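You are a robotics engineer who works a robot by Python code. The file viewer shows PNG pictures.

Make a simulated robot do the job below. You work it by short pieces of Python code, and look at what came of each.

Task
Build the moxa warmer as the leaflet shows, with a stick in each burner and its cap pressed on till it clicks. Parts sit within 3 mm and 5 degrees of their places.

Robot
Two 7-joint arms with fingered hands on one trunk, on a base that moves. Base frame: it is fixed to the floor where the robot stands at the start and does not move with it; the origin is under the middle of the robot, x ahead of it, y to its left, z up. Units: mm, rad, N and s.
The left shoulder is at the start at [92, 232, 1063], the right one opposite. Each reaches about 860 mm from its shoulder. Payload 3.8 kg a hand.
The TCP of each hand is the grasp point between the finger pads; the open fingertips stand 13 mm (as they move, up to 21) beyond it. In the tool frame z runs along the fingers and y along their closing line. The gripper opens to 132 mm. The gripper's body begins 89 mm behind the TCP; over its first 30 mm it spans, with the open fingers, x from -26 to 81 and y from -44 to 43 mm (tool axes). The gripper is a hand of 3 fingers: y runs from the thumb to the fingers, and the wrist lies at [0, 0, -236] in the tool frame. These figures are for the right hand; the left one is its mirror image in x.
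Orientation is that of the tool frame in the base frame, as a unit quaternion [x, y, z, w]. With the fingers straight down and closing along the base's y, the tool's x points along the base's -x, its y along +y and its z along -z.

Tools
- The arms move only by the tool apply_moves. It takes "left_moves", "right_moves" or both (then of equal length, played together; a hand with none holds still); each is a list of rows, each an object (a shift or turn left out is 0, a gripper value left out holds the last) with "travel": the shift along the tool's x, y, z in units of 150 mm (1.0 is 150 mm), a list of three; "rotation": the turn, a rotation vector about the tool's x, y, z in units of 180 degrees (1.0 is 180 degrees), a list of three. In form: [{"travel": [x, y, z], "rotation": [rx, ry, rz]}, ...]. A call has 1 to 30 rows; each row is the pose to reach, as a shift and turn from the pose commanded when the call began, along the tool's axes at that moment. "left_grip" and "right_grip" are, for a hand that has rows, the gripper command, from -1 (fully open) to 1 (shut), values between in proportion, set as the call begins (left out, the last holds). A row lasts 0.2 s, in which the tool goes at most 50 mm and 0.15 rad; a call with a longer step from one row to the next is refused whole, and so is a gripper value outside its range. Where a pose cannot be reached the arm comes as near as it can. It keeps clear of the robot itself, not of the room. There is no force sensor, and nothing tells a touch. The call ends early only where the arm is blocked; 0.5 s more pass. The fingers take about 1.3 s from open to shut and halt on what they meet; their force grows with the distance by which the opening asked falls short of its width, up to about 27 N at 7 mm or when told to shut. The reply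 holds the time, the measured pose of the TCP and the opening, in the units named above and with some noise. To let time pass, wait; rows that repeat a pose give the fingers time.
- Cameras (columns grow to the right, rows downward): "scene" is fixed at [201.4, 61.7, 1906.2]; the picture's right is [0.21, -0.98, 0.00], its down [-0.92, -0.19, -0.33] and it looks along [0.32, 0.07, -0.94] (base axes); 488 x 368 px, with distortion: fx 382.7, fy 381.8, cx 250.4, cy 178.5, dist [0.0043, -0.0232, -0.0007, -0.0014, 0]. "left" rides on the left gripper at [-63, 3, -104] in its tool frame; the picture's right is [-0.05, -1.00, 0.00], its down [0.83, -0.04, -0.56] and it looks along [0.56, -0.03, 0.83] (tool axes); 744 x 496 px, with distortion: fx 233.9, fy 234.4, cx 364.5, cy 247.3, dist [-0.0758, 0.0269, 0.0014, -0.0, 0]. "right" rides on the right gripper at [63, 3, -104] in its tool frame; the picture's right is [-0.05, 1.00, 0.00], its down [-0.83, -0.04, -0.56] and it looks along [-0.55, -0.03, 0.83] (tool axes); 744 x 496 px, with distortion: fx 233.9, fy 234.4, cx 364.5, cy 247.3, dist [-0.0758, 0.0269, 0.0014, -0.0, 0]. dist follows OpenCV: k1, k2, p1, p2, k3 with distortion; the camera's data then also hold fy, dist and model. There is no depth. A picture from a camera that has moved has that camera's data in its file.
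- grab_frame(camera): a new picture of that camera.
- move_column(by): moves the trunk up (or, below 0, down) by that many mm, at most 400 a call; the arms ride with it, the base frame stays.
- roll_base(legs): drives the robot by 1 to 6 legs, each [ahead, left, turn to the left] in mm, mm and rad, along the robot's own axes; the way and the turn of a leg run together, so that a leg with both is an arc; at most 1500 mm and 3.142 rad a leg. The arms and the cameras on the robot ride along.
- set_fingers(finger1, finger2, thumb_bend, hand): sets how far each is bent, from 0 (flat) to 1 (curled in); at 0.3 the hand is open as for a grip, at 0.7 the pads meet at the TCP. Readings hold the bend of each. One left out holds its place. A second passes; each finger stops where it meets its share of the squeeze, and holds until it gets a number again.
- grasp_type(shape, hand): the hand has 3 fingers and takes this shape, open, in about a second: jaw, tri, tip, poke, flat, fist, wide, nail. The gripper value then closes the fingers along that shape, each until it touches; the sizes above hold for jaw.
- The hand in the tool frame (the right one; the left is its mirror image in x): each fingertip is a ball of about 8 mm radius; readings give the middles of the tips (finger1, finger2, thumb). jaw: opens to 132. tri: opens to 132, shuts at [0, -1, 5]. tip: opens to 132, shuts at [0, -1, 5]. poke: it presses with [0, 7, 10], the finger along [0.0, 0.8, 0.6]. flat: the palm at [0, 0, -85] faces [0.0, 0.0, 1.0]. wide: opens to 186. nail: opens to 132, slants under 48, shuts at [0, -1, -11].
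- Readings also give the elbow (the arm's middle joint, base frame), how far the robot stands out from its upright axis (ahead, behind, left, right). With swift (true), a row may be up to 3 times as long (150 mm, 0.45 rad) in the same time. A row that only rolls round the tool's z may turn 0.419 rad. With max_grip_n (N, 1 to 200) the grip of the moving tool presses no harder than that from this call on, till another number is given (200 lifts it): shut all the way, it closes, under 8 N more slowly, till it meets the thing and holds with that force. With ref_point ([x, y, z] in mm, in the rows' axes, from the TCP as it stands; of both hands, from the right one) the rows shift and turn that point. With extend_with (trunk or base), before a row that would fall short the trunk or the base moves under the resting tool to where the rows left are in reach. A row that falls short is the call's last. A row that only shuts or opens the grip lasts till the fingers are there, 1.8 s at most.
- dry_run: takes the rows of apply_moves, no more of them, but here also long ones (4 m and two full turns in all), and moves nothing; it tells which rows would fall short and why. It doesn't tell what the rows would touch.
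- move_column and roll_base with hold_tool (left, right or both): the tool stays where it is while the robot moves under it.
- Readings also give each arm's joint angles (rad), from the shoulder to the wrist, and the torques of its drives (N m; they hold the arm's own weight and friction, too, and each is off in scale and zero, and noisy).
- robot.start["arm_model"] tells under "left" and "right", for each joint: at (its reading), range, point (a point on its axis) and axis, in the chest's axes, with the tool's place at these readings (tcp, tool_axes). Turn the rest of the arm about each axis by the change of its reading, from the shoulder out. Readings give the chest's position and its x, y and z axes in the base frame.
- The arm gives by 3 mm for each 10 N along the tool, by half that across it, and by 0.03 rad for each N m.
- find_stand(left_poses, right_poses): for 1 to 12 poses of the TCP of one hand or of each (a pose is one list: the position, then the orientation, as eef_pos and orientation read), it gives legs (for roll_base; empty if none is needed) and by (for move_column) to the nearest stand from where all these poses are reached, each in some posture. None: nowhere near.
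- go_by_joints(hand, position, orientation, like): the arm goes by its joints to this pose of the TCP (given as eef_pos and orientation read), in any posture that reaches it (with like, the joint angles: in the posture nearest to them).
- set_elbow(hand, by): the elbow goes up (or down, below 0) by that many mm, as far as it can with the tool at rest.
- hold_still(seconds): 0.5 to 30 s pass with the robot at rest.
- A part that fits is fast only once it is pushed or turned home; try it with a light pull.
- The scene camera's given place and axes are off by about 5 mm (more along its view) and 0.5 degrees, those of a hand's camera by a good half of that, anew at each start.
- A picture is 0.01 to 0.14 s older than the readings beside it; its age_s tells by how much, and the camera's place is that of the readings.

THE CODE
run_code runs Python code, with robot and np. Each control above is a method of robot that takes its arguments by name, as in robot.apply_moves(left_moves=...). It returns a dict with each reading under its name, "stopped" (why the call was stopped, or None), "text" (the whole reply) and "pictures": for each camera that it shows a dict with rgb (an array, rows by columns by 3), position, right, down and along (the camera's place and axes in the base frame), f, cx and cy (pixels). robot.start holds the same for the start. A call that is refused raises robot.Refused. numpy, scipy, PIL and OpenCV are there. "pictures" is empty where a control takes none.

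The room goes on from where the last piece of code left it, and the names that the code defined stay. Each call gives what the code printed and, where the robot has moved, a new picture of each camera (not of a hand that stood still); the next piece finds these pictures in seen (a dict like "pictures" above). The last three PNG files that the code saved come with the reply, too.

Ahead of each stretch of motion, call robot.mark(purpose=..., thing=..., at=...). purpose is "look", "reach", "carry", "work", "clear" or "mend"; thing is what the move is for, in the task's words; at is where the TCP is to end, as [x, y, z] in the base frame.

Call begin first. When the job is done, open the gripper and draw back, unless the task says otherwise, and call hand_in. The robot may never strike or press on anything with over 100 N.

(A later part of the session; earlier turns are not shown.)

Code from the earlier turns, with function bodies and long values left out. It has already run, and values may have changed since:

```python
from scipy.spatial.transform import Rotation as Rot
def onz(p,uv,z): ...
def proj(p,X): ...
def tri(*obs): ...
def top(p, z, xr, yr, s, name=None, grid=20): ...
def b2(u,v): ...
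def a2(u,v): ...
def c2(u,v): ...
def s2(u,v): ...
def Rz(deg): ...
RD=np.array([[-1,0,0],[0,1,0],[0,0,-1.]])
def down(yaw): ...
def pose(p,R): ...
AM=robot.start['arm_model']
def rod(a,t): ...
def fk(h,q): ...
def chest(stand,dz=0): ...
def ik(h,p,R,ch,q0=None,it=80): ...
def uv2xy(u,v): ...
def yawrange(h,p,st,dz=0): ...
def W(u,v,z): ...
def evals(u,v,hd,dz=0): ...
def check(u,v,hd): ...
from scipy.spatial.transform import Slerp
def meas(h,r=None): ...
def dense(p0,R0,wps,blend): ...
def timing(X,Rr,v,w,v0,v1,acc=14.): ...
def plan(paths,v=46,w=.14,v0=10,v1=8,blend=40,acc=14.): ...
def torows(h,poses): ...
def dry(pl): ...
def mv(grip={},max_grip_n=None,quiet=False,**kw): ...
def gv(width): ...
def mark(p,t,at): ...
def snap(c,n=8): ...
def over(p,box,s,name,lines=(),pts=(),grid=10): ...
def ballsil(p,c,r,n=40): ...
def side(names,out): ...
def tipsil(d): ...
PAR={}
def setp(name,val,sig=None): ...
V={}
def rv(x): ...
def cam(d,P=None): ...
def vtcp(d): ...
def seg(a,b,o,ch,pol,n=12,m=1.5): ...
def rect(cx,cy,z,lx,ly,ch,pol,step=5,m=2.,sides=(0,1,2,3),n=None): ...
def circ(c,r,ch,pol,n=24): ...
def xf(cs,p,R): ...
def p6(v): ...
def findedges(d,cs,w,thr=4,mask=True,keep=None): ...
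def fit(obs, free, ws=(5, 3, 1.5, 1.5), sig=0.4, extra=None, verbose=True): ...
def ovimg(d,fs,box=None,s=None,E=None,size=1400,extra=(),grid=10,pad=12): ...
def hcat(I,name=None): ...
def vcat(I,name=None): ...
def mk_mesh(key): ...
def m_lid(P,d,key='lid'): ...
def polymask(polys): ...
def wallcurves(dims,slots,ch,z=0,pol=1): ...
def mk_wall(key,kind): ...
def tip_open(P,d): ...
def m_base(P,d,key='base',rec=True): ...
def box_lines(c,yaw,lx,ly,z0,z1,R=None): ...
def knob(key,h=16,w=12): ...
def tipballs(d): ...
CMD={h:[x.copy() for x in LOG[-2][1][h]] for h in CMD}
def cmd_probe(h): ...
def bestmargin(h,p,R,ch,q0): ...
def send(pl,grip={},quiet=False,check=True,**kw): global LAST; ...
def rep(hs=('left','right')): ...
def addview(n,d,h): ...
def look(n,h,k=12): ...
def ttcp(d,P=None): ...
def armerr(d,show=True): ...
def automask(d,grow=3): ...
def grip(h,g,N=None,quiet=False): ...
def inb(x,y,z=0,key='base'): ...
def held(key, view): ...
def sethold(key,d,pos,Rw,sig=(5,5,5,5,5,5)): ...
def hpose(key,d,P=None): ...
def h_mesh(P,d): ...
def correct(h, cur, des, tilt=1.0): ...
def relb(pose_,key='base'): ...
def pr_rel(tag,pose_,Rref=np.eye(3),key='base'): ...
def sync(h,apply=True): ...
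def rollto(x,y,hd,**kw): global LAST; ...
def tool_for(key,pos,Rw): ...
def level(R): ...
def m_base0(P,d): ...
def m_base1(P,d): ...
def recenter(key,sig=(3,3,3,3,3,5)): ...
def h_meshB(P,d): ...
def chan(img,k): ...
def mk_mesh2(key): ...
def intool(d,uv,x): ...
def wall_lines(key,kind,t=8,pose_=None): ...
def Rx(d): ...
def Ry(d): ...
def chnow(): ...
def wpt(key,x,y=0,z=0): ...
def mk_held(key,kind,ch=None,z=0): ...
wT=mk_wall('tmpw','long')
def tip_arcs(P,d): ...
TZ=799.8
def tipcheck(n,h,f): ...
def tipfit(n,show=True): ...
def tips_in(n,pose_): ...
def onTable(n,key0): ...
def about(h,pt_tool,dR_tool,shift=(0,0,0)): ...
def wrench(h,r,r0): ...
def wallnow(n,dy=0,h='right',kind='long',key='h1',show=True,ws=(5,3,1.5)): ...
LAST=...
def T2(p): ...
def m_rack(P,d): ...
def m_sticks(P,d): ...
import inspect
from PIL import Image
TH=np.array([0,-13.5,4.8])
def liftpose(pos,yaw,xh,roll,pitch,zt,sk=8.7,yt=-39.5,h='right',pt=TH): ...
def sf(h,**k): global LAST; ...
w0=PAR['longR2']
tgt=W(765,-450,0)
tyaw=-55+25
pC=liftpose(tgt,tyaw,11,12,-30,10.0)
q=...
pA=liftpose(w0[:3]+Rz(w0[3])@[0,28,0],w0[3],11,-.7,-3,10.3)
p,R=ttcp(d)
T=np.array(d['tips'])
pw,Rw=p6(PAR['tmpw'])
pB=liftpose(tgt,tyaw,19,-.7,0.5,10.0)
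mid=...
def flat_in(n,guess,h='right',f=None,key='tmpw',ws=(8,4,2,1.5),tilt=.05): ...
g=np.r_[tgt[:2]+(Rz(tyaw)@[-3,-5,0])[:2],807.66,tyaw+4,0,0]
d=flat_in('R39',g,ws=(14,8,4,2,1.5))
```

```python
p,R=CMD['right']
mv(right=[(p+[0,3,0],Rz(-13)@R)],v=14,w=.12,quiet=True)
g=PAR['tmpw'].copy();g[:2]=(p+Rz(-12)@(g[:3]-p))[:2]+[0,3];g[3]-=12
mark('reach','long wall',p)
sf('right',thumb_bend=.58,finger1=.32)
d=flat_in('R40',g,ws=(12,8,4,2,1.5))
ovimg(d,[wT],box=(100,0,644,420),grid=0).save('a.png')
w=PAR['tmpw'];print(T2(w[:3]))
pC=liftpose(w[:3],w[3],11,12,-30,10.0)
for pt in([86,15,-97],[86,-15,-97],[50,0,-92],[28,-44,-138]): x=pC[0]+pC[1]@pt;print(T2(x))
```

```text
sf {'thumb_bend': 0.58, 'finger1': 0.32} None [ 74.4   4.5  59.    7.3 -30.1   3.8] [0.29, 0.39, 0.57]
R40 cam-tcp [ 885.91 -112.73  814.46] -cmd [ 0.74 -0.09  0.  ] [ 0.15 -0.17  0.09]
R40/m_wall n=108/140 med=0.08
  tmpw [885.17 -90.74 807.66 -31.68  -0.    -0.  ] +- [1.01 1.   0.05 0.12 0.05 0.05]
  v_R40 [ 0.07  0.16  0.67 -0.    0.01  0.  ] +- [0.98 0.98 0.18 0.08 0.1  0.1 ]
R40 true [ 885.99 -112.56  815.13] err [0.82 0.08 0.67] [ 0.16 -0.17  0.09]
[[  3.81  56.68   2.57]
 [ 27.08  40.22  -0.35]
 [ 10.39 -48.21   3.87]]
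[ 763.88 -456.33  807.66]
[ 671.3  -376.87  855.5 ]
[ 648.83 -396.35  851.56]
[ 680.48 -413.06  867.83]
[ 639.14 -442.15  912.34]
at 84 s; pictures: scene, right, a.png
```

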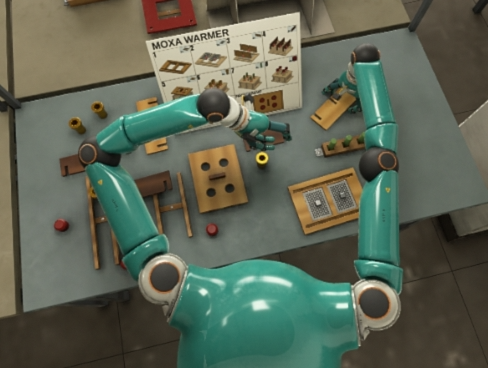

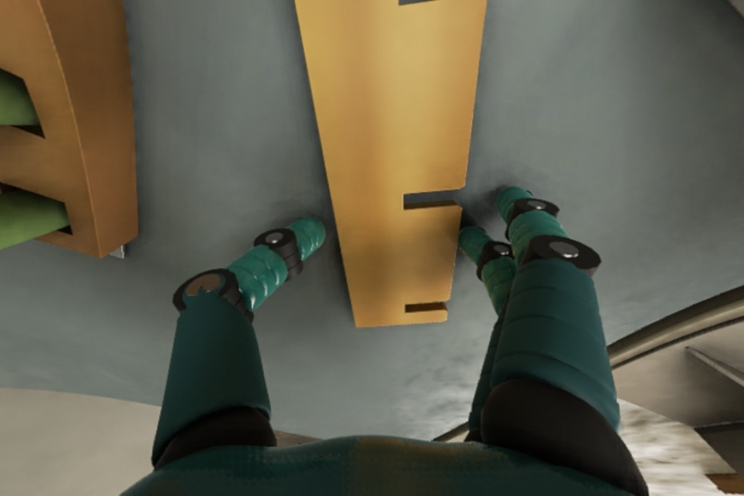

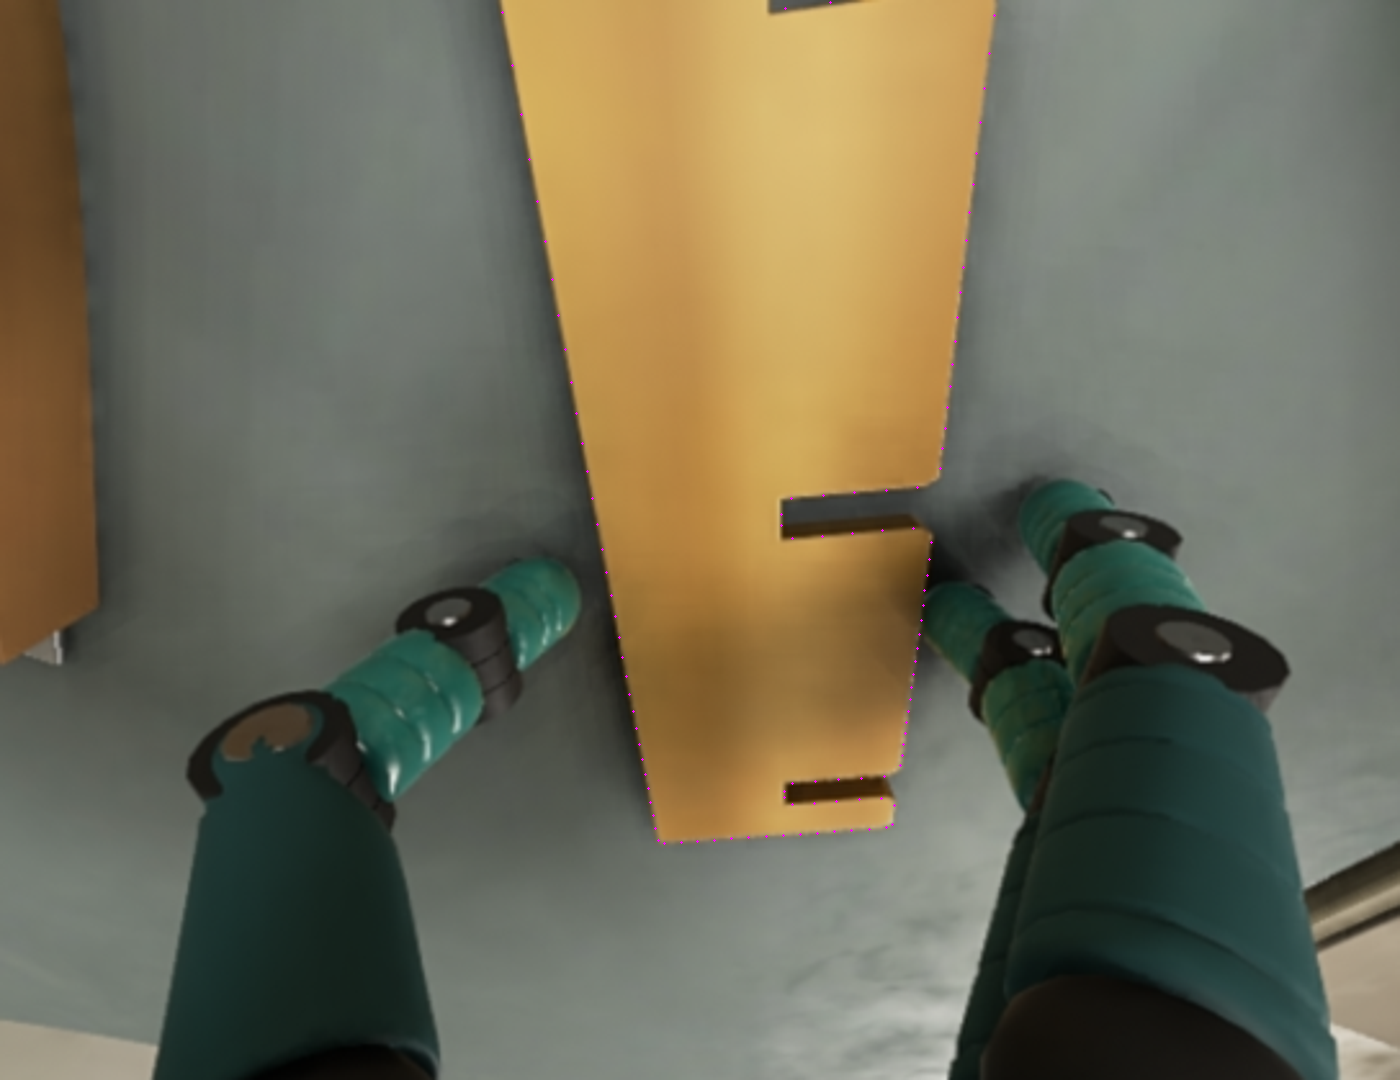

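```python
w=PAR['tmpw'].copy();PAR['longR3']=w.copy()
p,R=CMD['right'];yw=Rz(w[3])[:,1]
P1=liftpose(w[:3],w[3],11,-1.0,1,12.5,yt=-31.5)
P2=liftpose(w[:3],w[3],11,-2.4,1,9.9,yt=-32.2)
mark('reach','long wall',P2[0])
mv(right=[(p+2*yw+[0,0,2.5],R),P1,P2],v=10,blend=3,max_grip_n=9)
sf('right',thumb_bend=.74)
def quick(n,h='right'): 
    d=snap(h,1);addview(n,d,h);return d
d0=quick('R41')
Q1=liftpose(w[:3],w[3],11,4,-5,10.0,yt=-32.2)
Q2=liftpose(w[:3],w[3],11,12.5,-30,10.0,yt=-32.2)
mark('work','long wall',Q2[0])
mv(right=[Q1,Q2],w=.14,v0=16,v1=20,blend=0)
d1=quick('R42')
sf('right',finger1=.48)
d2=quick('R43')
hcat([Image.fromarray(d['rgb']).crop((230,80,620,400)).resize((780,640)) for d in(d0,d1)]).save('a.png')
Image.fromarray(d2['rgb']).resize((1488,992),Image.BICUBIC).save('b.png')
```

```text
right pos [ 882.  -111.2  815.4] dp [-1.06  0.18  1.43] drot [ 0.29 -0.11  0.04] w 85.2 tips [[12.0, 71.2, 4.7], [-12.5, 61.1, 4.6], [0.0, -28.6, 3.0]] q [ 2.14  0.49 -1.14  0.2   1.39 -1.68 -0.91] tau [16.58, 4.22, 0.49, 1.11, 0.04, -0.29, 0.1]
sf {'thumb_bend': 0.74} None [ 71.2   4.7  64.    2.8 -15.1   3.9] [0.32, 0.37, 0.67]
right pos [ 880.3 -111.7  815.4] dp [-0.26 -0.48 -0.35] drot [ 0.12 -0.06  0.01] w 61.9 tips [[12.3, 73.5, 3.6], [-12.3, 64.8, 1.7], [-0.5, -2.7, 0.3]] q [ 1.88  0.98 -1.14  1.5   0.99 -1.44 -0.07] tau [15.87, 4.58, 6.16, 0.16, -0.35, 0.15, 0.06]
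sf {'finger1': 0.48} None [59.4  8.1 64.8  1.7 -2.1  1.1] [0.38, 0.35, 0.74]
at 90 s; pictures: scene, right, a.png, b.png
```

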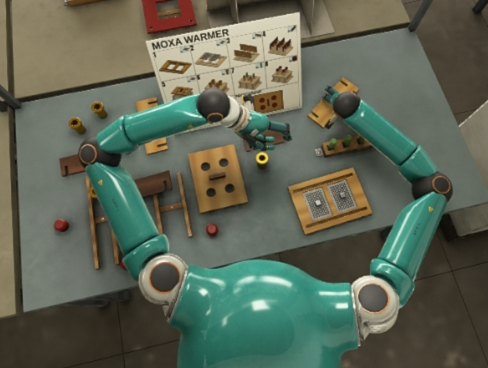

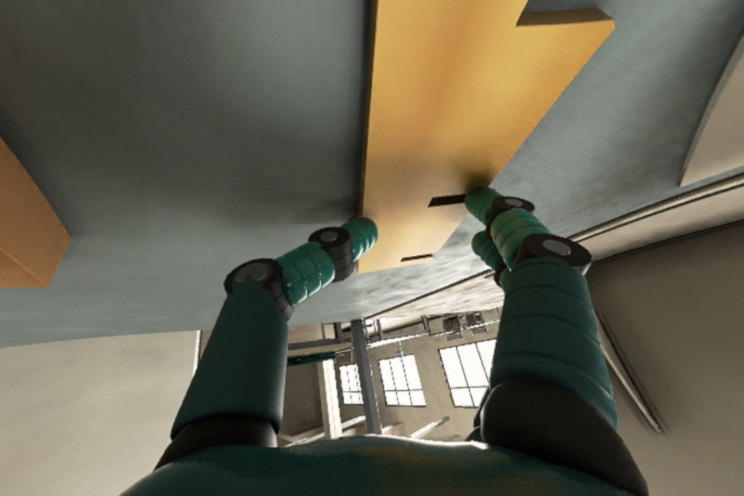

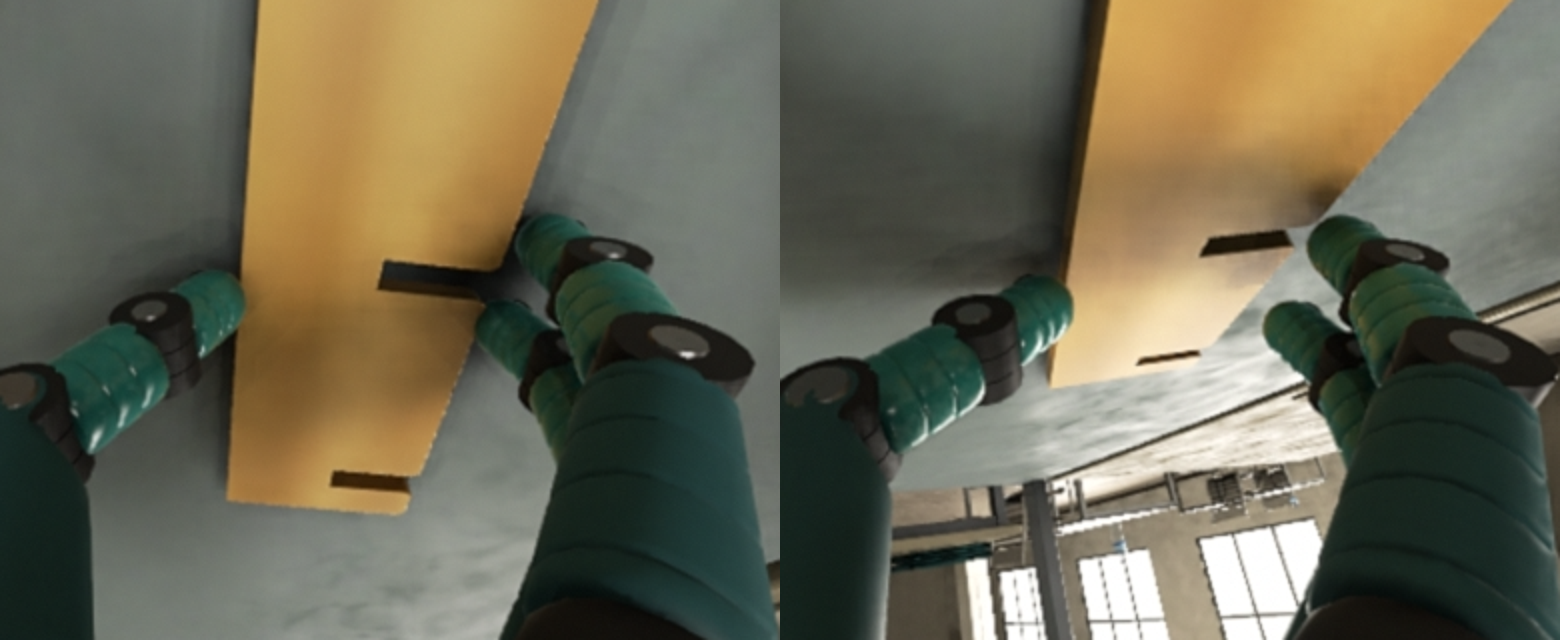

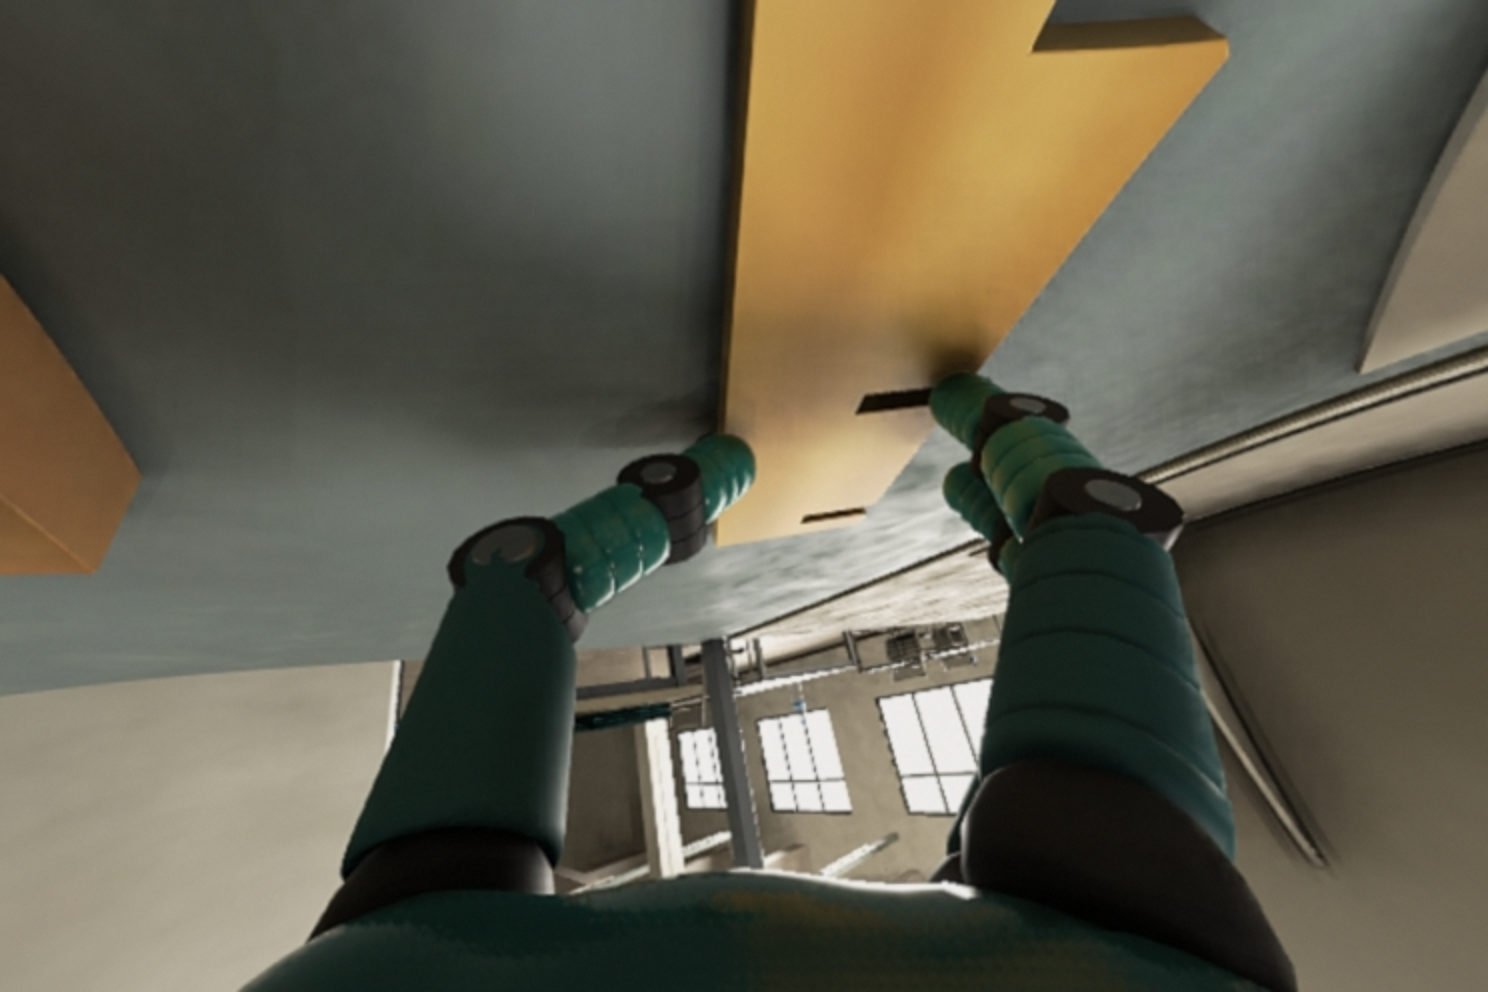

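```python
g=PAR['longR3'].copy();g[:3]+=Rz(g[3])@[0,6,0]
d=flat_in('R44',g,ws=(14,8,4,2,1.5));PAR['longR4']=PAR['tmpw'].copy();w=PAR['longR4'];print(T2(w[:3]),w[3]-25)
ovimg(d,[wT],box=(200,0,644,320),grid=0).save('a.png')
print(LAST['robot x, y, heading'],LAST['stands out'],LAST['trunk travel left (down, up)'],chnow(),AM['left']['range'])
def ch_at(u,v,hd,dz=0):
    X,Y,H=LAST['robot x, y, heading'];p,A=chnow();D=Rz(hd+25-np.degrees(H))
    return W(u,v,dz)+D@(p-[X,Y,0]),D@A
def piv(w,Hh=66):
    R=Rz(w[3]);return np.r_[w[0],w[1],TZ]-R@[0,Hh/2,0],R
def lifter(pv,x,roll,yt=-6.5,zt=10,pt=np.array([0,-15,4.8])):
    R=pv[1]@Rx(roll)@RD;return pv[0]+pv[1]@np.array([x,yt,zt])-R@pt,R
def pincher(pv,x,yb,zb,gam,half=26,under='f'):
    R=pv[1]@Rx(gam-90)@(RD if under=='f' else Rz(180)@RD);pt=np.array([0,half if under=='f' else -half,5.])
    return pv[0]+pv[1]@np.array([x,yb,zb])-R@pt,R
pv=piv(w)
for (u,v,hd) in[(150,-250,-20),(150,-310,-20),(150,-370,-20),(150,-370,-10)]:
    ch=ch_at(u,v,hd);print('stand',u,v,hd)
    q=LAST['left_joint angles']
    for P in(pincher(pv,0,78,11,57),pincher(pv,0,54,11,57)):
        q,e,m,el=ik('left',*P,ch,q);print(' L',q,round(e,1),round(m,2),T2(el))
    for s in(90,-90):
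        q2,e,m,el=ik('left',inb(55,0,50),down(29+s),ch,q);print(' Lins',s,q2,round(e,1),round(m,2),T2(el))
    q=LAST['right_joint angles']
    for P in(lifter(pv,-52,-2),lifter(pv,-52,21)):
        q,e,m,el=ik('right',*P,ch,q);print(' R',q,round(e,1),round(m,2),T2(el))
print(inb(55,0,50),T2(inb(55,0,50)))
```

```text
R44 cam-tcp [ 880.48 -109.83  818.7 ] -cmd [-0.08  1.39  2.95] [ 0.48 -0.12  0.15]
R44/m_wall n=96/140 med=0.12
  tmpw [891.75 -77.99 807.66 -29.7    0.     0.02] +- [0.99 1.   0.05 0.13 0.05 0.05]
  v_R44 [-0.14 -0.31 -1.11 -0.06 -0.01 -0.03] +- [0.98 0.98 0.23 0.07 0.1  0.09]
R44 true [ 880.38 -110.21  817.7 ] err [-0.18  1.01  1.95] [ 0.42 -0.16  0.14]
[[ -5.93  26.15   5.86]
 [ 11.05  30.55  24.52]
 [  6.68 -35.5    8.7 ]]
[ 775.24 -447.55  807.66] -54.70109648912161
[157.0, 20.8, 0.091] [766.0, 288.0, 490.0, 450.0] [-309.0, 173.0] (array([ 207.8,   22.5, 1009.9]), array([[ 0.84, -0.09,  0.53],
       [ 0.08,  1.  ,  0.05],
       [-0.53, -0.  ,  0.85]])) [[-1.15192, 2.96706], [-0.40143, 2.56563], [-2.56563, 2.56563], [0.03491, 2.51327], [-2.86234, 2.86234], [-2.00713, 2.00713], [-3.00197, 3.00197]]
stand 150 -250 -20
 L [ 2.2   0.53 -1.81  0.39 -0.53  1.65 -1.88] 35.3 0.35 [ 620.75 -188.12 1038.39]
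 L [ 2.21  0.5  -1.84  0.39 -0.5   1.64 -1.86] 21.8 0.35 [ 616.5  -198.14 1038.4 ]
 Lins 90 [ 2.38  0.98 -1.44  2.19 -1.25  1.44  2.12] 0.0 0.32 [ 625.    -56.74 1129.19]
 Lins -90 [ 2.36  0.98 -1.42  2.19 -1.26  1.45 -1.02] 0.0 0.33 [ 626.61  -56.75 1124.57]
 R [ 2.3   0.43 -1.59  0.95  1.86 -1.51  0.01] 0.0 0.49 [ 475.01 -566.07 1069.21]
 R [ 2.13  0.76 -1.36  1.5   1.57 -1.19  0.26] 0.0 0.81 [ 435.99 -674.62 1043.81]
stand 150 -310 -20
 L [ 2.16  0.51 -1.84  0.17 -0.54  1.81 -2.01] 2.0 0.13 [ 621.02 -249.44 1020.28]
 L [ 2.12  0.31 -1.86  0.03 -0.54  1.98 -2.09] 136.7 0.0 [ 592.96 -301.45  990.7 ]
 Lins 90 [-1.15 -0.4  -2.57  0.03 -2.86  0.67 -3.  ] 1526.7 0.0 [ -26.22 -194.92 1023.96]
 Lins -90 [ 2.97 -0.15  0.    0.03 -0.03  2.01 -2.9 ] 1560.7 0.0 [ 373.38 -382.65 1219.89]
 R [ 2.32  0.28 -1.57  0.83  1.87 -1.53  0.05] 0.0 0.48 [ 481.38 -576.85 1064.57]
 R [ 2.16  0.63 -1.37  1.46  1.54 -1.2   0.36] 0.0 0.8 [ 456.82 -694.71 1043.93]
stand 150 -370 -20
 L [ 2.19  0.84 -1.81  0.67 -0.59  1.64 -1.94] 0.0 0.36 [ 641.65 -212.73 1055.3 ]
 L [ 2.18  0.89 -1.73  0.84 -0.65  1.57 -1.84] 0.0 0.43 [ 641.95 -196.49 1059.9 ]
 Lins 90 [ 2.    1.34 -1.    2.49 -1.24  1.64  2.07] 0.0 0.03 [ 610.83  -51.48 1067.33]
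 Lins -90 [ 1.98  1.33 -0.98  2.48 -1.24  1.66 -1.07] 0.0 0.03 [ 611.96  -52.24 1062.91]
 R [ 2.35  0.09 -1.56  0.61  1.88 -1.56  0.04] 0.0 0.45 [ 478.67 -573.16 1054.79]
 R [ 2.19  0.48 -1.36  1.37  1.51 -1.22  0.43] 0.0 0.77 [ 473.16 -708.03 1043.05]
stand 150 -370 -10
 L [ 2.21  0.55 -1.75  0.46 -0.62  1.7  -1.98] 34.9 0.31 [ 603.31 -223.2  1043.41]
 L [ 2.21  0.42 -1.92  0.27 -0.46  1.77 -2.03] 11.4 0.23 [ 594.95 -258.81 1030.04]
 Lins 90 [ 2.34  1.17 -1.4   2.34 -1.24  1.45  1.92] 0.0 0.17 [ 567.88  -39.73 1123.78]
 Lins -90 [ 2.33  1.17 -1.39  2.34 -1.25  1.46 -1.22] 0.0 0.17 [ 568.76  -39.54 1121.15]
 R [ 2.31  0.45 -1.57  1.05  1.86 -1.5   0.28] 0.0 0.51 [ 524.31 -628.34 1072.64]
 R [ 2.16  0.74 -1.39  1.61  1.48 -1.21  0.58] 0.0 0.8 [ 507.67 -730.43 1051.32]
[606.89 -84.23 861.96] [ 514.44 -332.82  861.96]
at 90 s; pictures: a.png
```

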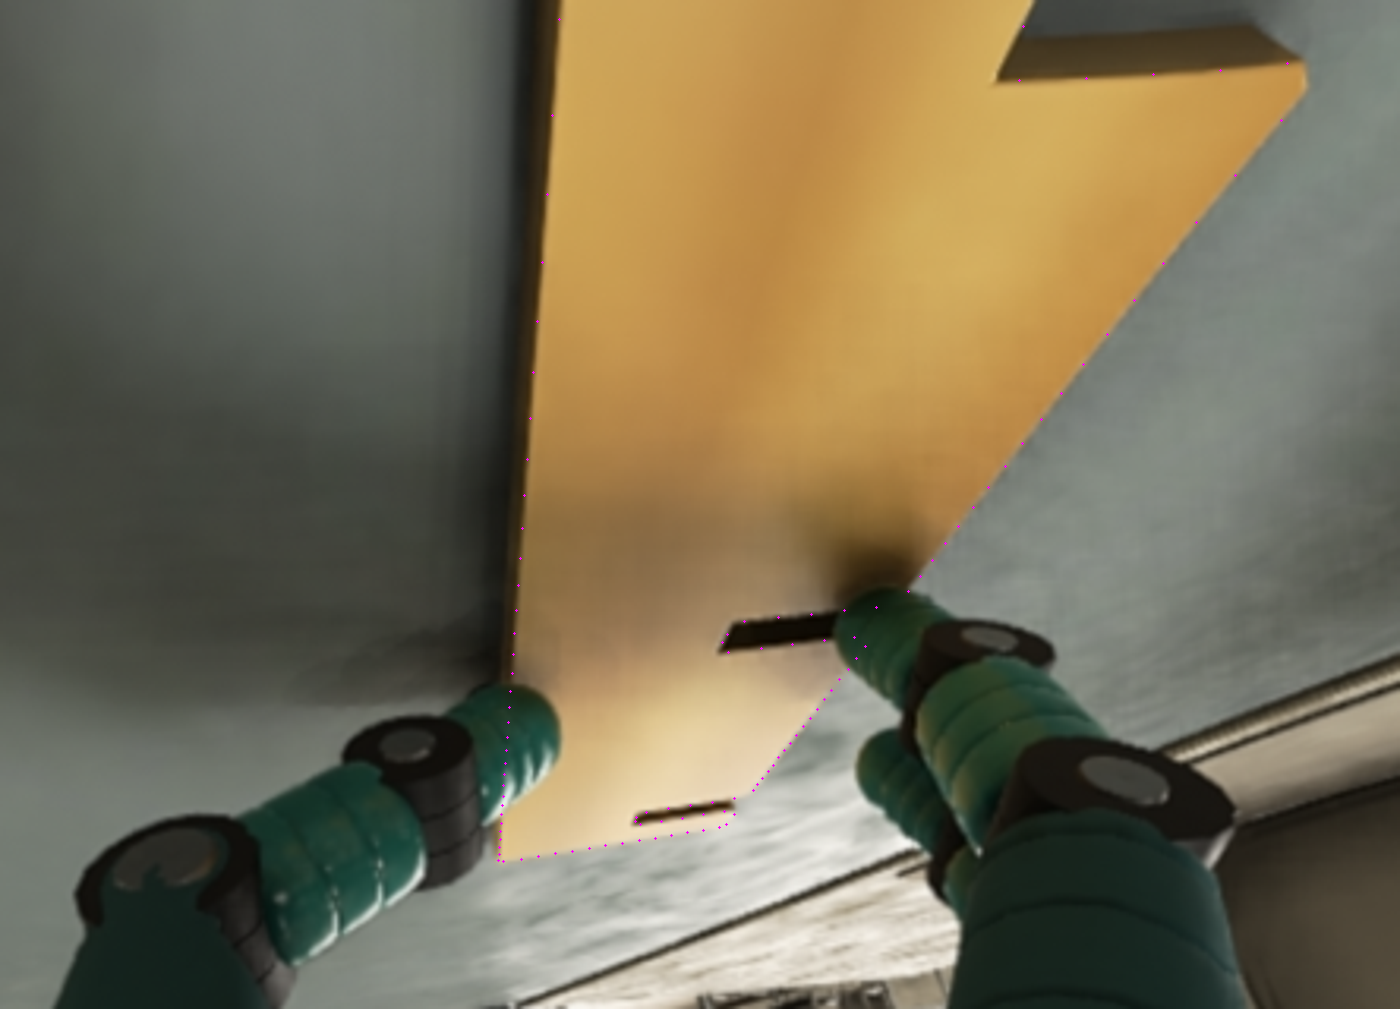

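```python
w=PAR['longR4'];pv=piv(w)
H1=lifter(pv,-52,-1,yt=-4.5,zt=30)
mark('mend','long wall',H1[0])
p,R=CMD['right']
sf('right',finger1=.375,finger2=.375,thumb_bend=.57)
mv(right=[(p+[-5,2,16],Slerp([0,1],Rot.from_matrix(np.array([R,H1[1]])))(.25).as_matrix()),H1],v=30,blend=10,max_grip_n=8)
mark('reach','long wall',H1[0])
xy=uv2xy(150.5,-175) if len(inspect.signature(uv2xy).parameters)==2 else W(150.5,-175,0)
rollto(xy[0],xy[1],5.2,hold_tool='both')
rep()
d=flat_in('R45',w,ws=(8,4,2,1.5))
ovimg(d,[wT],box=(100,0,644,420),grid=0).save('a.png')
```

```text
sf {'finger1': 0.375, 'finger2': 0.375, 'thumb_bend': 0.57} None [ 61.4   6.5  62.3   4.4 -19.9   2.6] [0.37, 0.37, 0.62]
right pos [835.2 -72.2 835.2] dp [-0.27 -0.51  0.86] drot [ 0.04 -0.04  0.27] w 79.0 tips [[12.2, 63.6, 4.4], [-11.9, 62.3, 4.4], [0.2, -31.0, 3.8]] q [ 2.04  0.74 -1.07  0.94  1.44 -1.77 -0.33] tau [17.5, 4.91, 4.12, 0.96, -0.03, 0.08, 0.09]
None [207.9, -98.1, 0.092] [688.0, 287.0, 579.0, 313.0]
sync left [631.95  69.92 995.2 ] vs CMD [-0.03  0.63 -0.22] [-0.08 -0.08 -0.18] vs meas [-0.15  0.42 -0.5 ] res 1.514445227840497
sync right [835.23 -70.73 834.34] vs CMD [-0.24  0.96  0.01] [-0.05 -0.13  0.29] vs meas [1.03 0.17 0.14] res 1.2770840856928771
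left pos [632.1  69.5 995.7] dp [ 0.15 -0.42  0.5 ] drot [ 0.01  0.   -0.08] w 36.9 tips [[-11.5, 26.1, 5.1], [11.9, 26.3, 4.7], [-1.1, -27.6, 3.9]] q [ 1.85  1.59 -0.76  2.09 -0.92  1.22 -0.41] tau [10.2, 4.64, 5.89, -2.12, 0.23, -0.58, 0.01]
right pos [834.2 -70.9 834.2] dp [-1.03 -0.17 -0.14] drot [ 0.06 -0.02 -0.02] w 78.4 tips [[12.2, 62.1, 4.4], [-11.9, 62.3, 4.4], [0.2, -31.0, 3.8]] q [ 2.06  0.55 -1.07  1.02  1.43 -1.78 -0.07] tau [17.54, 4.38, 4.59, 0.64, 0.02, 0.03, 0.06]
R45 cam-tcp [834.48 -70.74 833.53] -cmd [-0.75 -0.01 -0.81] [ 0.04 -0.01 -0.06]
R45/m_wall n=140/140 med=0.10
  tmpw [891.43 -78.8  807.66 -29.59   0.     0.02] +- [1.   1.02 0.05 0.12 0.05 0.05]
  v_R45 [ 0.01  0.03  0.34 -0.02  0.    0.  ] +- [0.98 0.98 0.28 0.08 0.1  0.1 ]
R45 true [834.53 -70.72 833.88] err [-0.71  0.02 -0.46] [ 0.03 -0.03 -0.06]
[[-65.79  40.93  20.76]
 [-41.69  41.18  20.82]
 [-53.61 -52.12  22.91]]
at 96 s; pictures: scene, right, a.png
```

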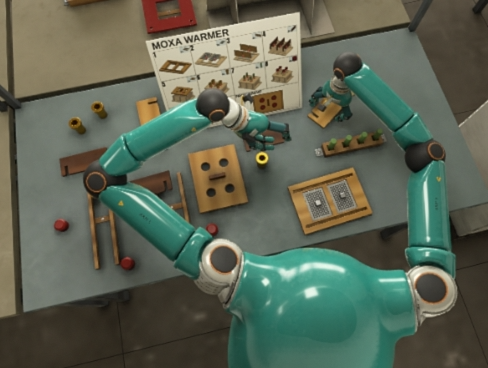

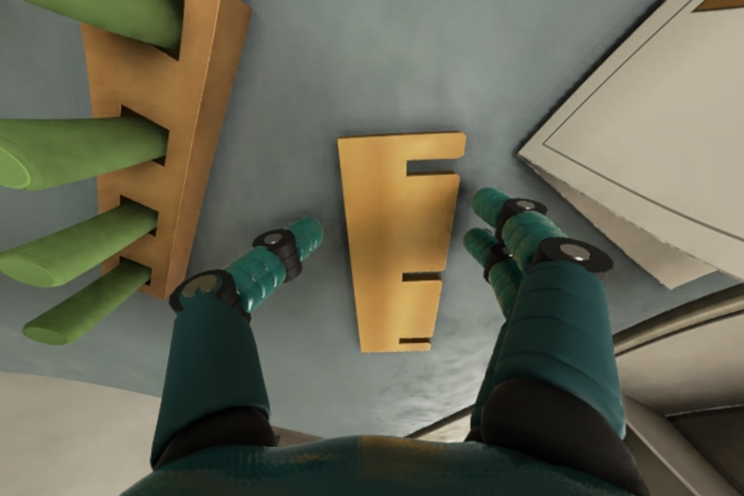

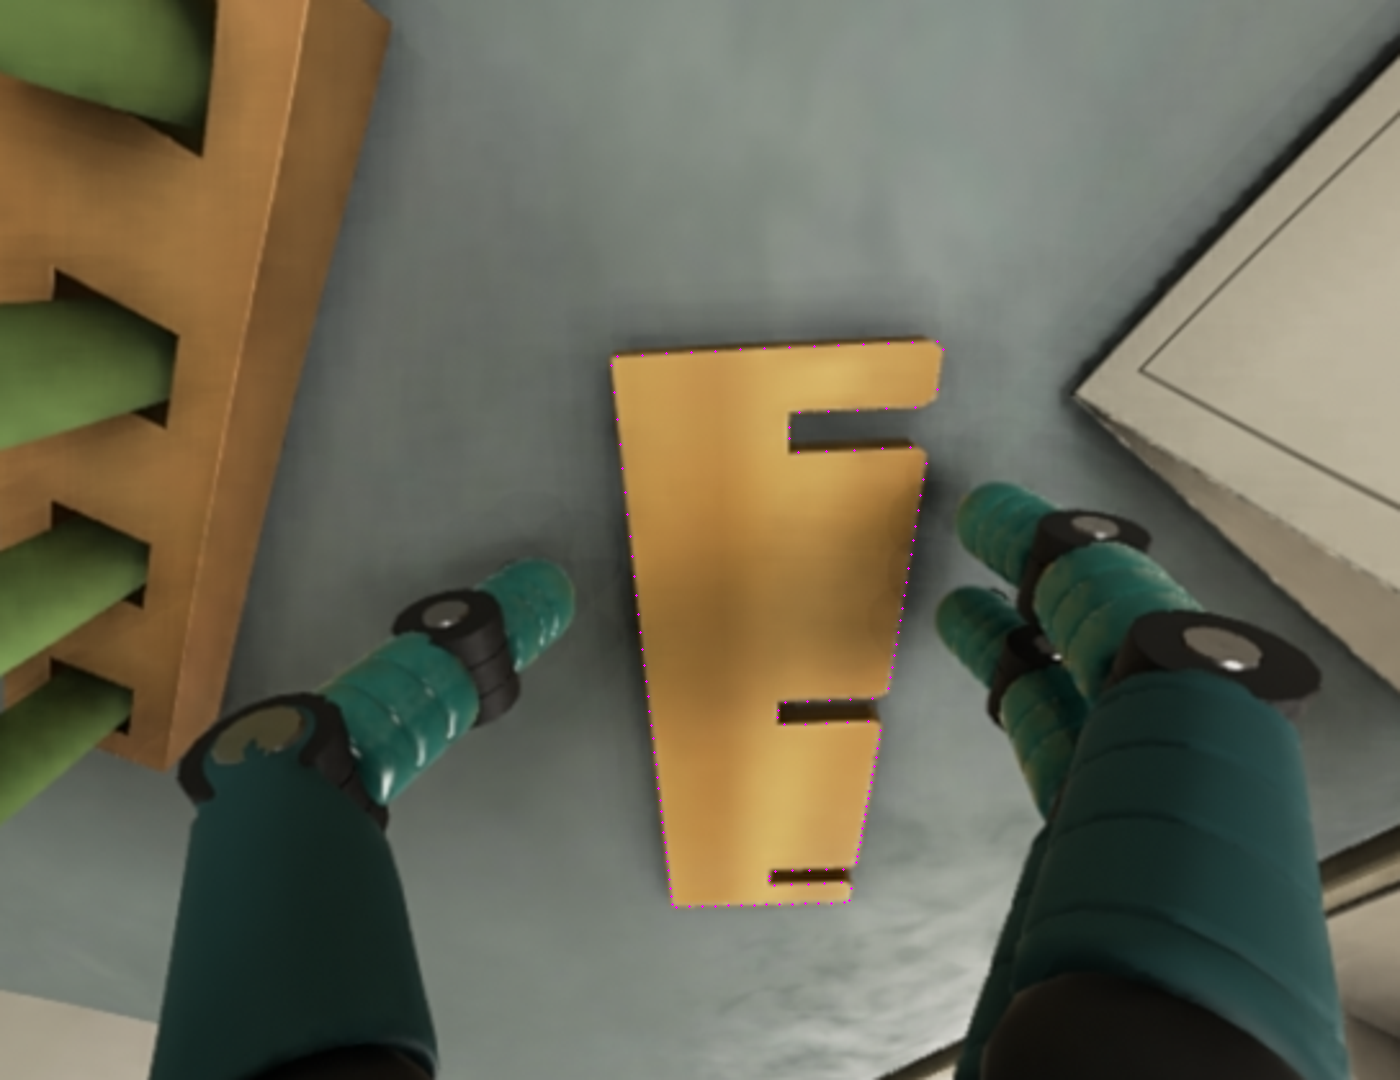

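```python
w=PAR['tmpw'].copy();pv=piv(w);e,_=armerr(V['R45'],show=False)
G=lifter(pv,-50,-.7,yt=-2.5,zt=10.3);G=(G[0]-e*[1,1,0],G[1])
mark('reach','long wall',G[0])
mv(right=[G],v=14,quiet=True)
sf('right',thumb_bend=.72)
wf=np.r_[W(756,-478,0)[:2],807.66,25-6,0,0];pvf=piv(wf)
G2=lifter(pvf,-50,-.7,yt=-5,zt=10.1);G3=lifter(pvf,-50,-2.3,yt=-5,zt=9.8)
Lh=pincher(pvf,5,175,110,55)
mark('carry','long wall',G3[0])
pl=plan({'right':[G2],'left':[Lh]},v=40,w=.14)
pl['right'].append(G3);pl['left'].append(pl['left'][-1]);print(len(pl['right']))
send(pl)
g=wf.copy();g[3]-=3;g[:2]+=(Rz(g[3])@[0,-2,0])[:2]
d=flat_in('R46',g,ws=(14,8,4,2,1.5))
ovimg(d,[wT],box=(100,0,644,420),grid=0).save('a.png')
```

```text
sf {'thumb_bend': 0.72} None [ 62.1   4.4  62.3   4.4 -24.9   5.9] [0.37, 0.37, 0.62]
9
right pos [ 847.6 -153.1  815.6] dp [ 0.27 -1.53  1.81] drot [0.54 0.13 0.  ] w 71.1 tips [[12.0, 63.0, 6.4], [-11.5, 63.4, 5.0], [-0.1, -21.9, 6.1]] q [ 1.96  0.74 -1.07  1.19  1.42 -1.75 -0.96] tau [14.0, 4.54, 4.13, 0.59, 0.0, -0.07, 0.02]
left pos [851.8   4.  930.3] dp [ 0.12 -0.75  1.49] drot [ 0.17  0.08 -0.06] w 36.9 tips [[-11.5, 26.1, 5.1], [11.9, 26.3, 4.7], [-1.1, -27.6, 3.9]] q [ 2.01  0.94 -1.01  1.29 -1.3   1.32 -0.53] tau [18.51, 4.77, 6.49, 0.67, 0.24, -0.55, 0.04]
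R46 cam-tcp [ 847.67 -152.28  815.19] -cmd [ 0.34 -0.71  1.4 ] [0.47 0.16 0.16]
R46/m_wall n=139/140 med=0.10
  tmpw [ 883.36 -126.08  807.66    9.83   -0.     -0.  ] +- [0.99 1.01 0.05 0.12 0.05 0.05]
  v_R46 [ 0.18  0.42 -0.07  0.    0.01 -0.  ] +- [0.98 0.98 0.23 0.08 0.1  0.1 ]
R46 true [ 847.83 -151.84  815.11] err [ 0.5  -0.27  1.32] [0.48 0.17 0.17]
[[-61.42  40.68  -0.91]
 [-38.3   44.93   0.48]
 [-35.72 -41.09   2.04]]
at 100 s; pictures: scene, right, left, a.png
```

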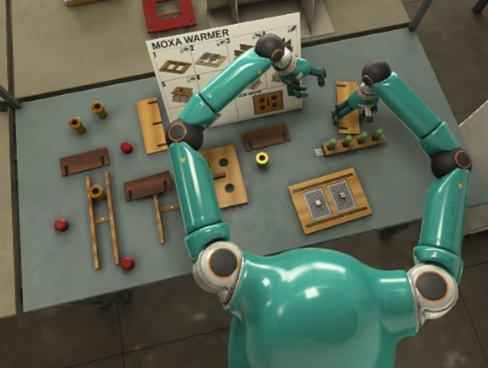

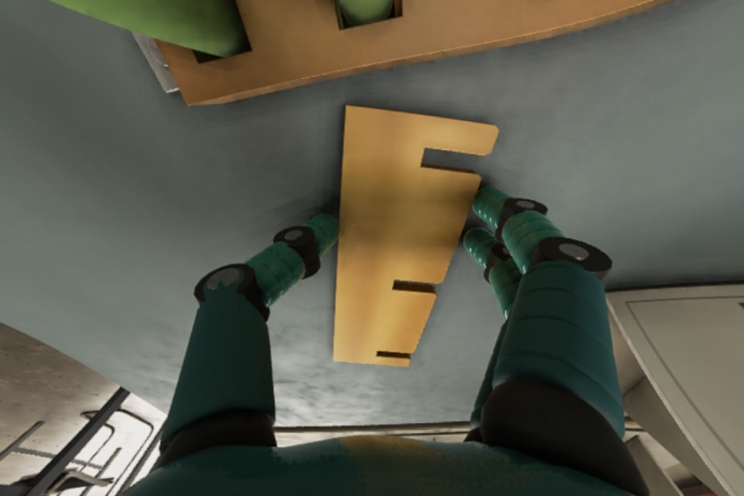

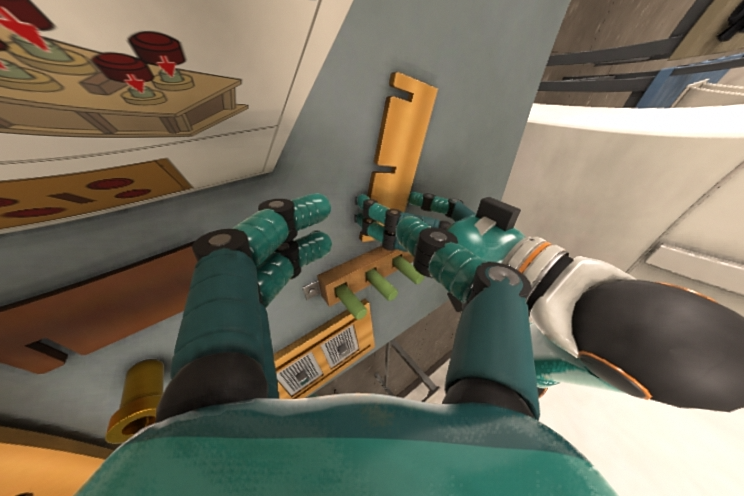

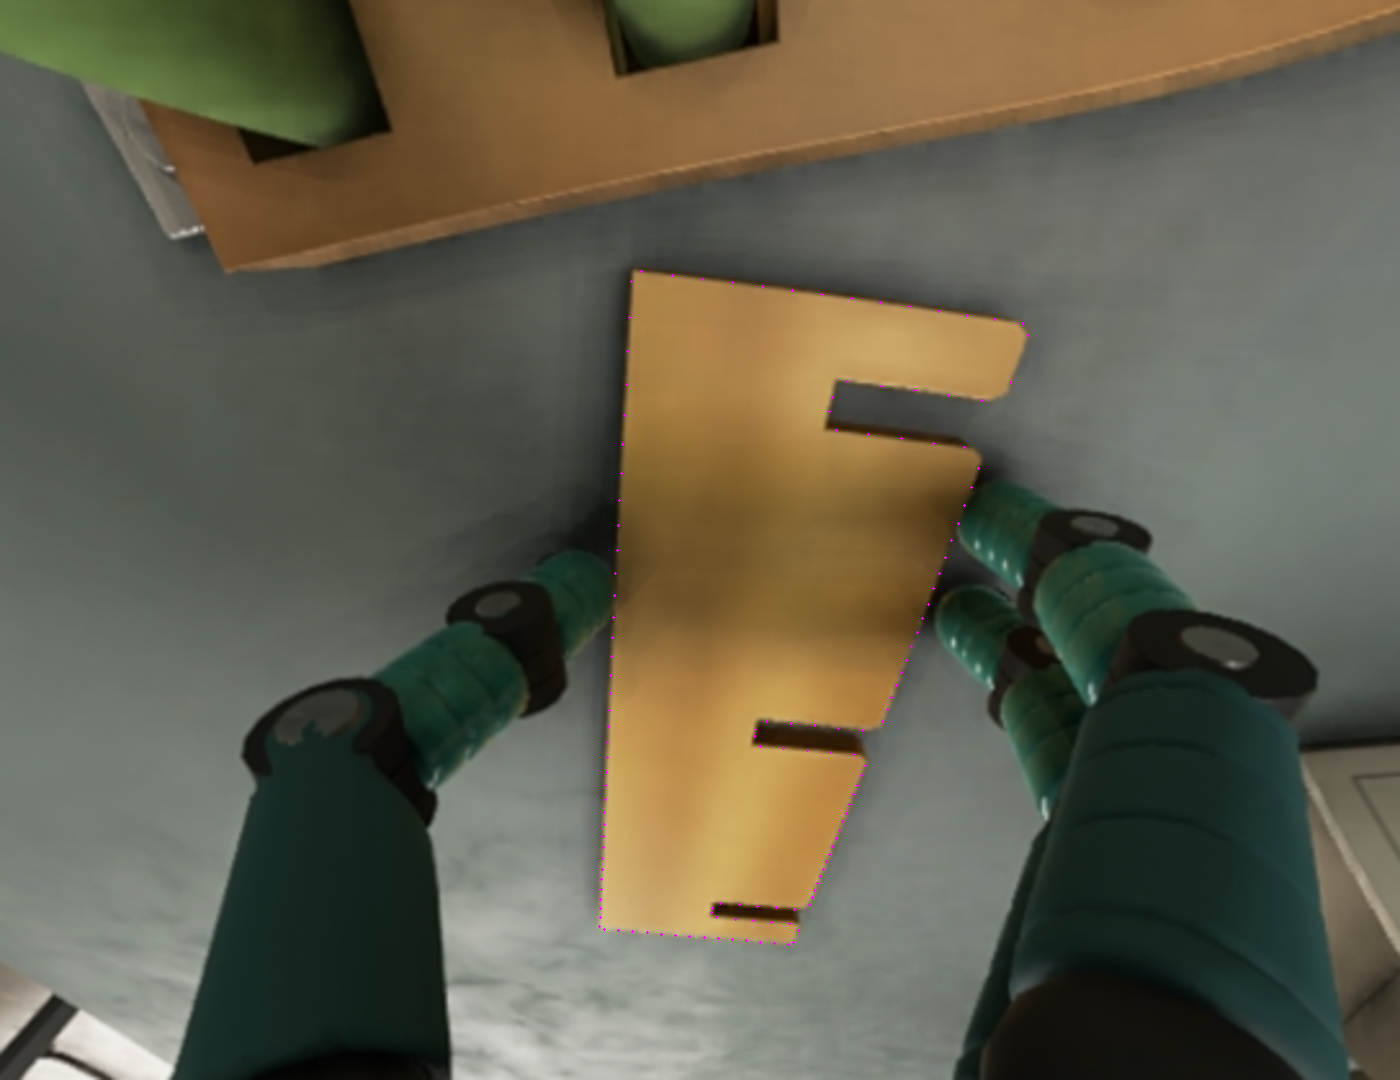

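```python
w=PAR['tmpw'].copy();PAR['longR5']=w.copy();pv=piv(w)
dl=look('L11','left');automask(dl);setp('v_L11',np.zeros(6),[1]*3+[.1]*3);fit([('L11',wT)],['v_L11'],ws=(4,2,1.5),verbose=2);eL,rL=armerr(dl)
G1=lifter(pv,-50.5,-1.8,yt=-3.6,zt=12.2);G2=lifter(pv,-52,-2.6,yt=-3.8,zt=10.2)
S0=pincher(pv,0,98,34,55);S1=pincher(pv,0,80,13,55)
plL=plan({'left':[S0,S1]},v=40,v1=5,blend=15)
p,R=CMD['right']
rows=[(p+[0,0,2.2],R),((p+G1[0])/2+[0,0,1.2],Slerp([0,1],Rot.from_matrix(np.array([R,G1[1]])))(.5).as_matrix()),G1,G2]
n=len(plL['left']);rows+=[G2]*(n-len(rows));pl={'left':plL['left'],'right':rows};print(n)
dry(pl)
for pt in([0,26,5],[-86,15,-117],[-86,-15,-97],[-28,44,-138]): x=S1[0]+S1[1]@pt;print(T2(x))
```

```text
L11 cam-tcp [851.01   4.3  929.14] -cmd [-0.67 -0.45  0.33] [0.1  0.05 0.03]
L11/m_wall n=93/140 med=0.10
  v_L11 [ 0.39  0.34  0.32  0.01  0.01 -0.02] +- [0.48 0.5  0.55 0.09 0.09 0.09]
L11 true [851.42   4.64 929.45] err [-0.26 -0.11  0.64] [0.11 0.05 0.05]
6
6 rows: every row is in reach
left fingertips at the last pose, as now bent (base frame): [[887.0, -78.0, 813.0], [863.0, -82.0, 813.0], [883.0, -122.0, 844.0]]
right fingertips at the last pose, as now bent (base frame): [[813.0, -97.0, 805.0], [837.0, -92.0, 806.0], [840.0, -178.0, 809.0]]
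[ 759.61 -442.23  812.8 ]
[ 858.56 -405.89  919.05]
[ 849.13 -440.68  919.87]
[ 811.95 -356.16  919.61]
at 100 s; pictures: scene
```

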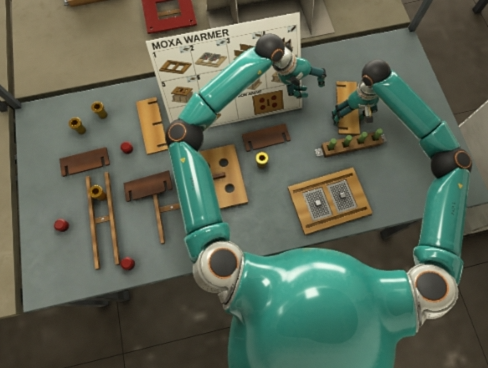

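```python
mark('reach','long wall',S1[0])
plL=plan({'left':[S0,S1]},v=36,v1=3,acc=10,blend=15);n=len(plL['left']);pl={'left':plL['left'],'right':rows[:4]+[G2]*(n-4)}
send(pl)
d=flat_in('R47',w,ws=(6,3,1.5))
dl=look('L12','left');automask(dl);setp('v_L12',np.zeros(6),[1]*3+[.1]*3);fit([('L12',wT)],['v_L12'],ws=(4,2,1.5),verbose=2);eL,rL=armerr(dl)
p,R=ttcp(dl);pv=piv(PAR['tmpw']);print((np.array(dl['tips'])@R.T+p-pv[0])@pv[1])
ovimg(d,[wT],box=(100,0,744,420),grid=0).save('a.png');ovimg(dl,[wT],box=(100,0,744,420),grid=0).save('b.png')
```

```text
left pos [878.7 -99.  831. ] dp [ 0.22 -1.07 -0.81] drot [ 0.44 -0.16 -0.14] w 36.9 tips [[-11.5, 26.1, 5.1], [11.9, 26.3, 4.7], [-1.1, -27.6, 3.9]] q [ 1.97  0.58 -1.07  0.93 -1.35  1.23 -0.78] tau [20.7, 4.22, 5.68, 1.39, 0.39, -0.34, 0.05]
right pos [ 834.2 -157.8  816. ] dp [-1.61 -1.56  1.89] drot [ 0.41  0.02 -0.19] w 65.5 tips [[11.6, 62.3, 4.9], [-12.1, 63.0, 6.1], [-0.6, -18.3, 6.1]] q [ 1.94  0.77 -1.05  1.26  1.42 -1.77 -0.76] tau [14.03, 3.91, 4.0, 1.13, 0.28, -0.09, 0.02]
R47 cam-tcp [ 835.95 -157.91  816.62] -cmd [ 0.15 -1.67  2.5 ] [ 0.51 -0.09 -0.07]
R47/m_wall n=114/140 med=0.11
  tmpw [ 879.3  -128.04  807.66    9.69    0.      0.  ] +- [0.99 1.02 0.05 0.12 0.05 0.05]
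  v_R47 [ 0.16  0.08 -1.15  0.01 -0.01 -0.01] +- [0.98 0.98 0.24 0.08 0.1  0.1 ]
R47 true [ 836.1  -157.85  815.46] err [ 0.3  -1.61  1.34] [ 0.5  -0.08 -0.07]
[[-59.25  39.94   0.56]
 [-35.54  40.63  -0.6 ]
 [-46.95 -40.63   2.38]]
L12 cam-tcp [880.17 -98.13 831.7 ] -cmd [ 1.69 -0.2  -0.1 ] [ 0.34 -0.13  0.02]
L12/m_wall n=103/140 med=0.14
  v_L12 [-0.34 -1.21  0.06 -0.01  0.06  0.02] +- [0.24 0.2  0.26 0.08 0.08 0.07]
L12 true [879.82 -99.45 831.85] err [ 1.34 -1.52  0.04] [ 0.28 -0.12  0.03]
[[16.83 79.67 13.02]
 [-6.58 79.99 13.17]
 [ 6.47 36.19 44.58]]
at 102 s; pictures: scene, right, left, a.png, b.png
```

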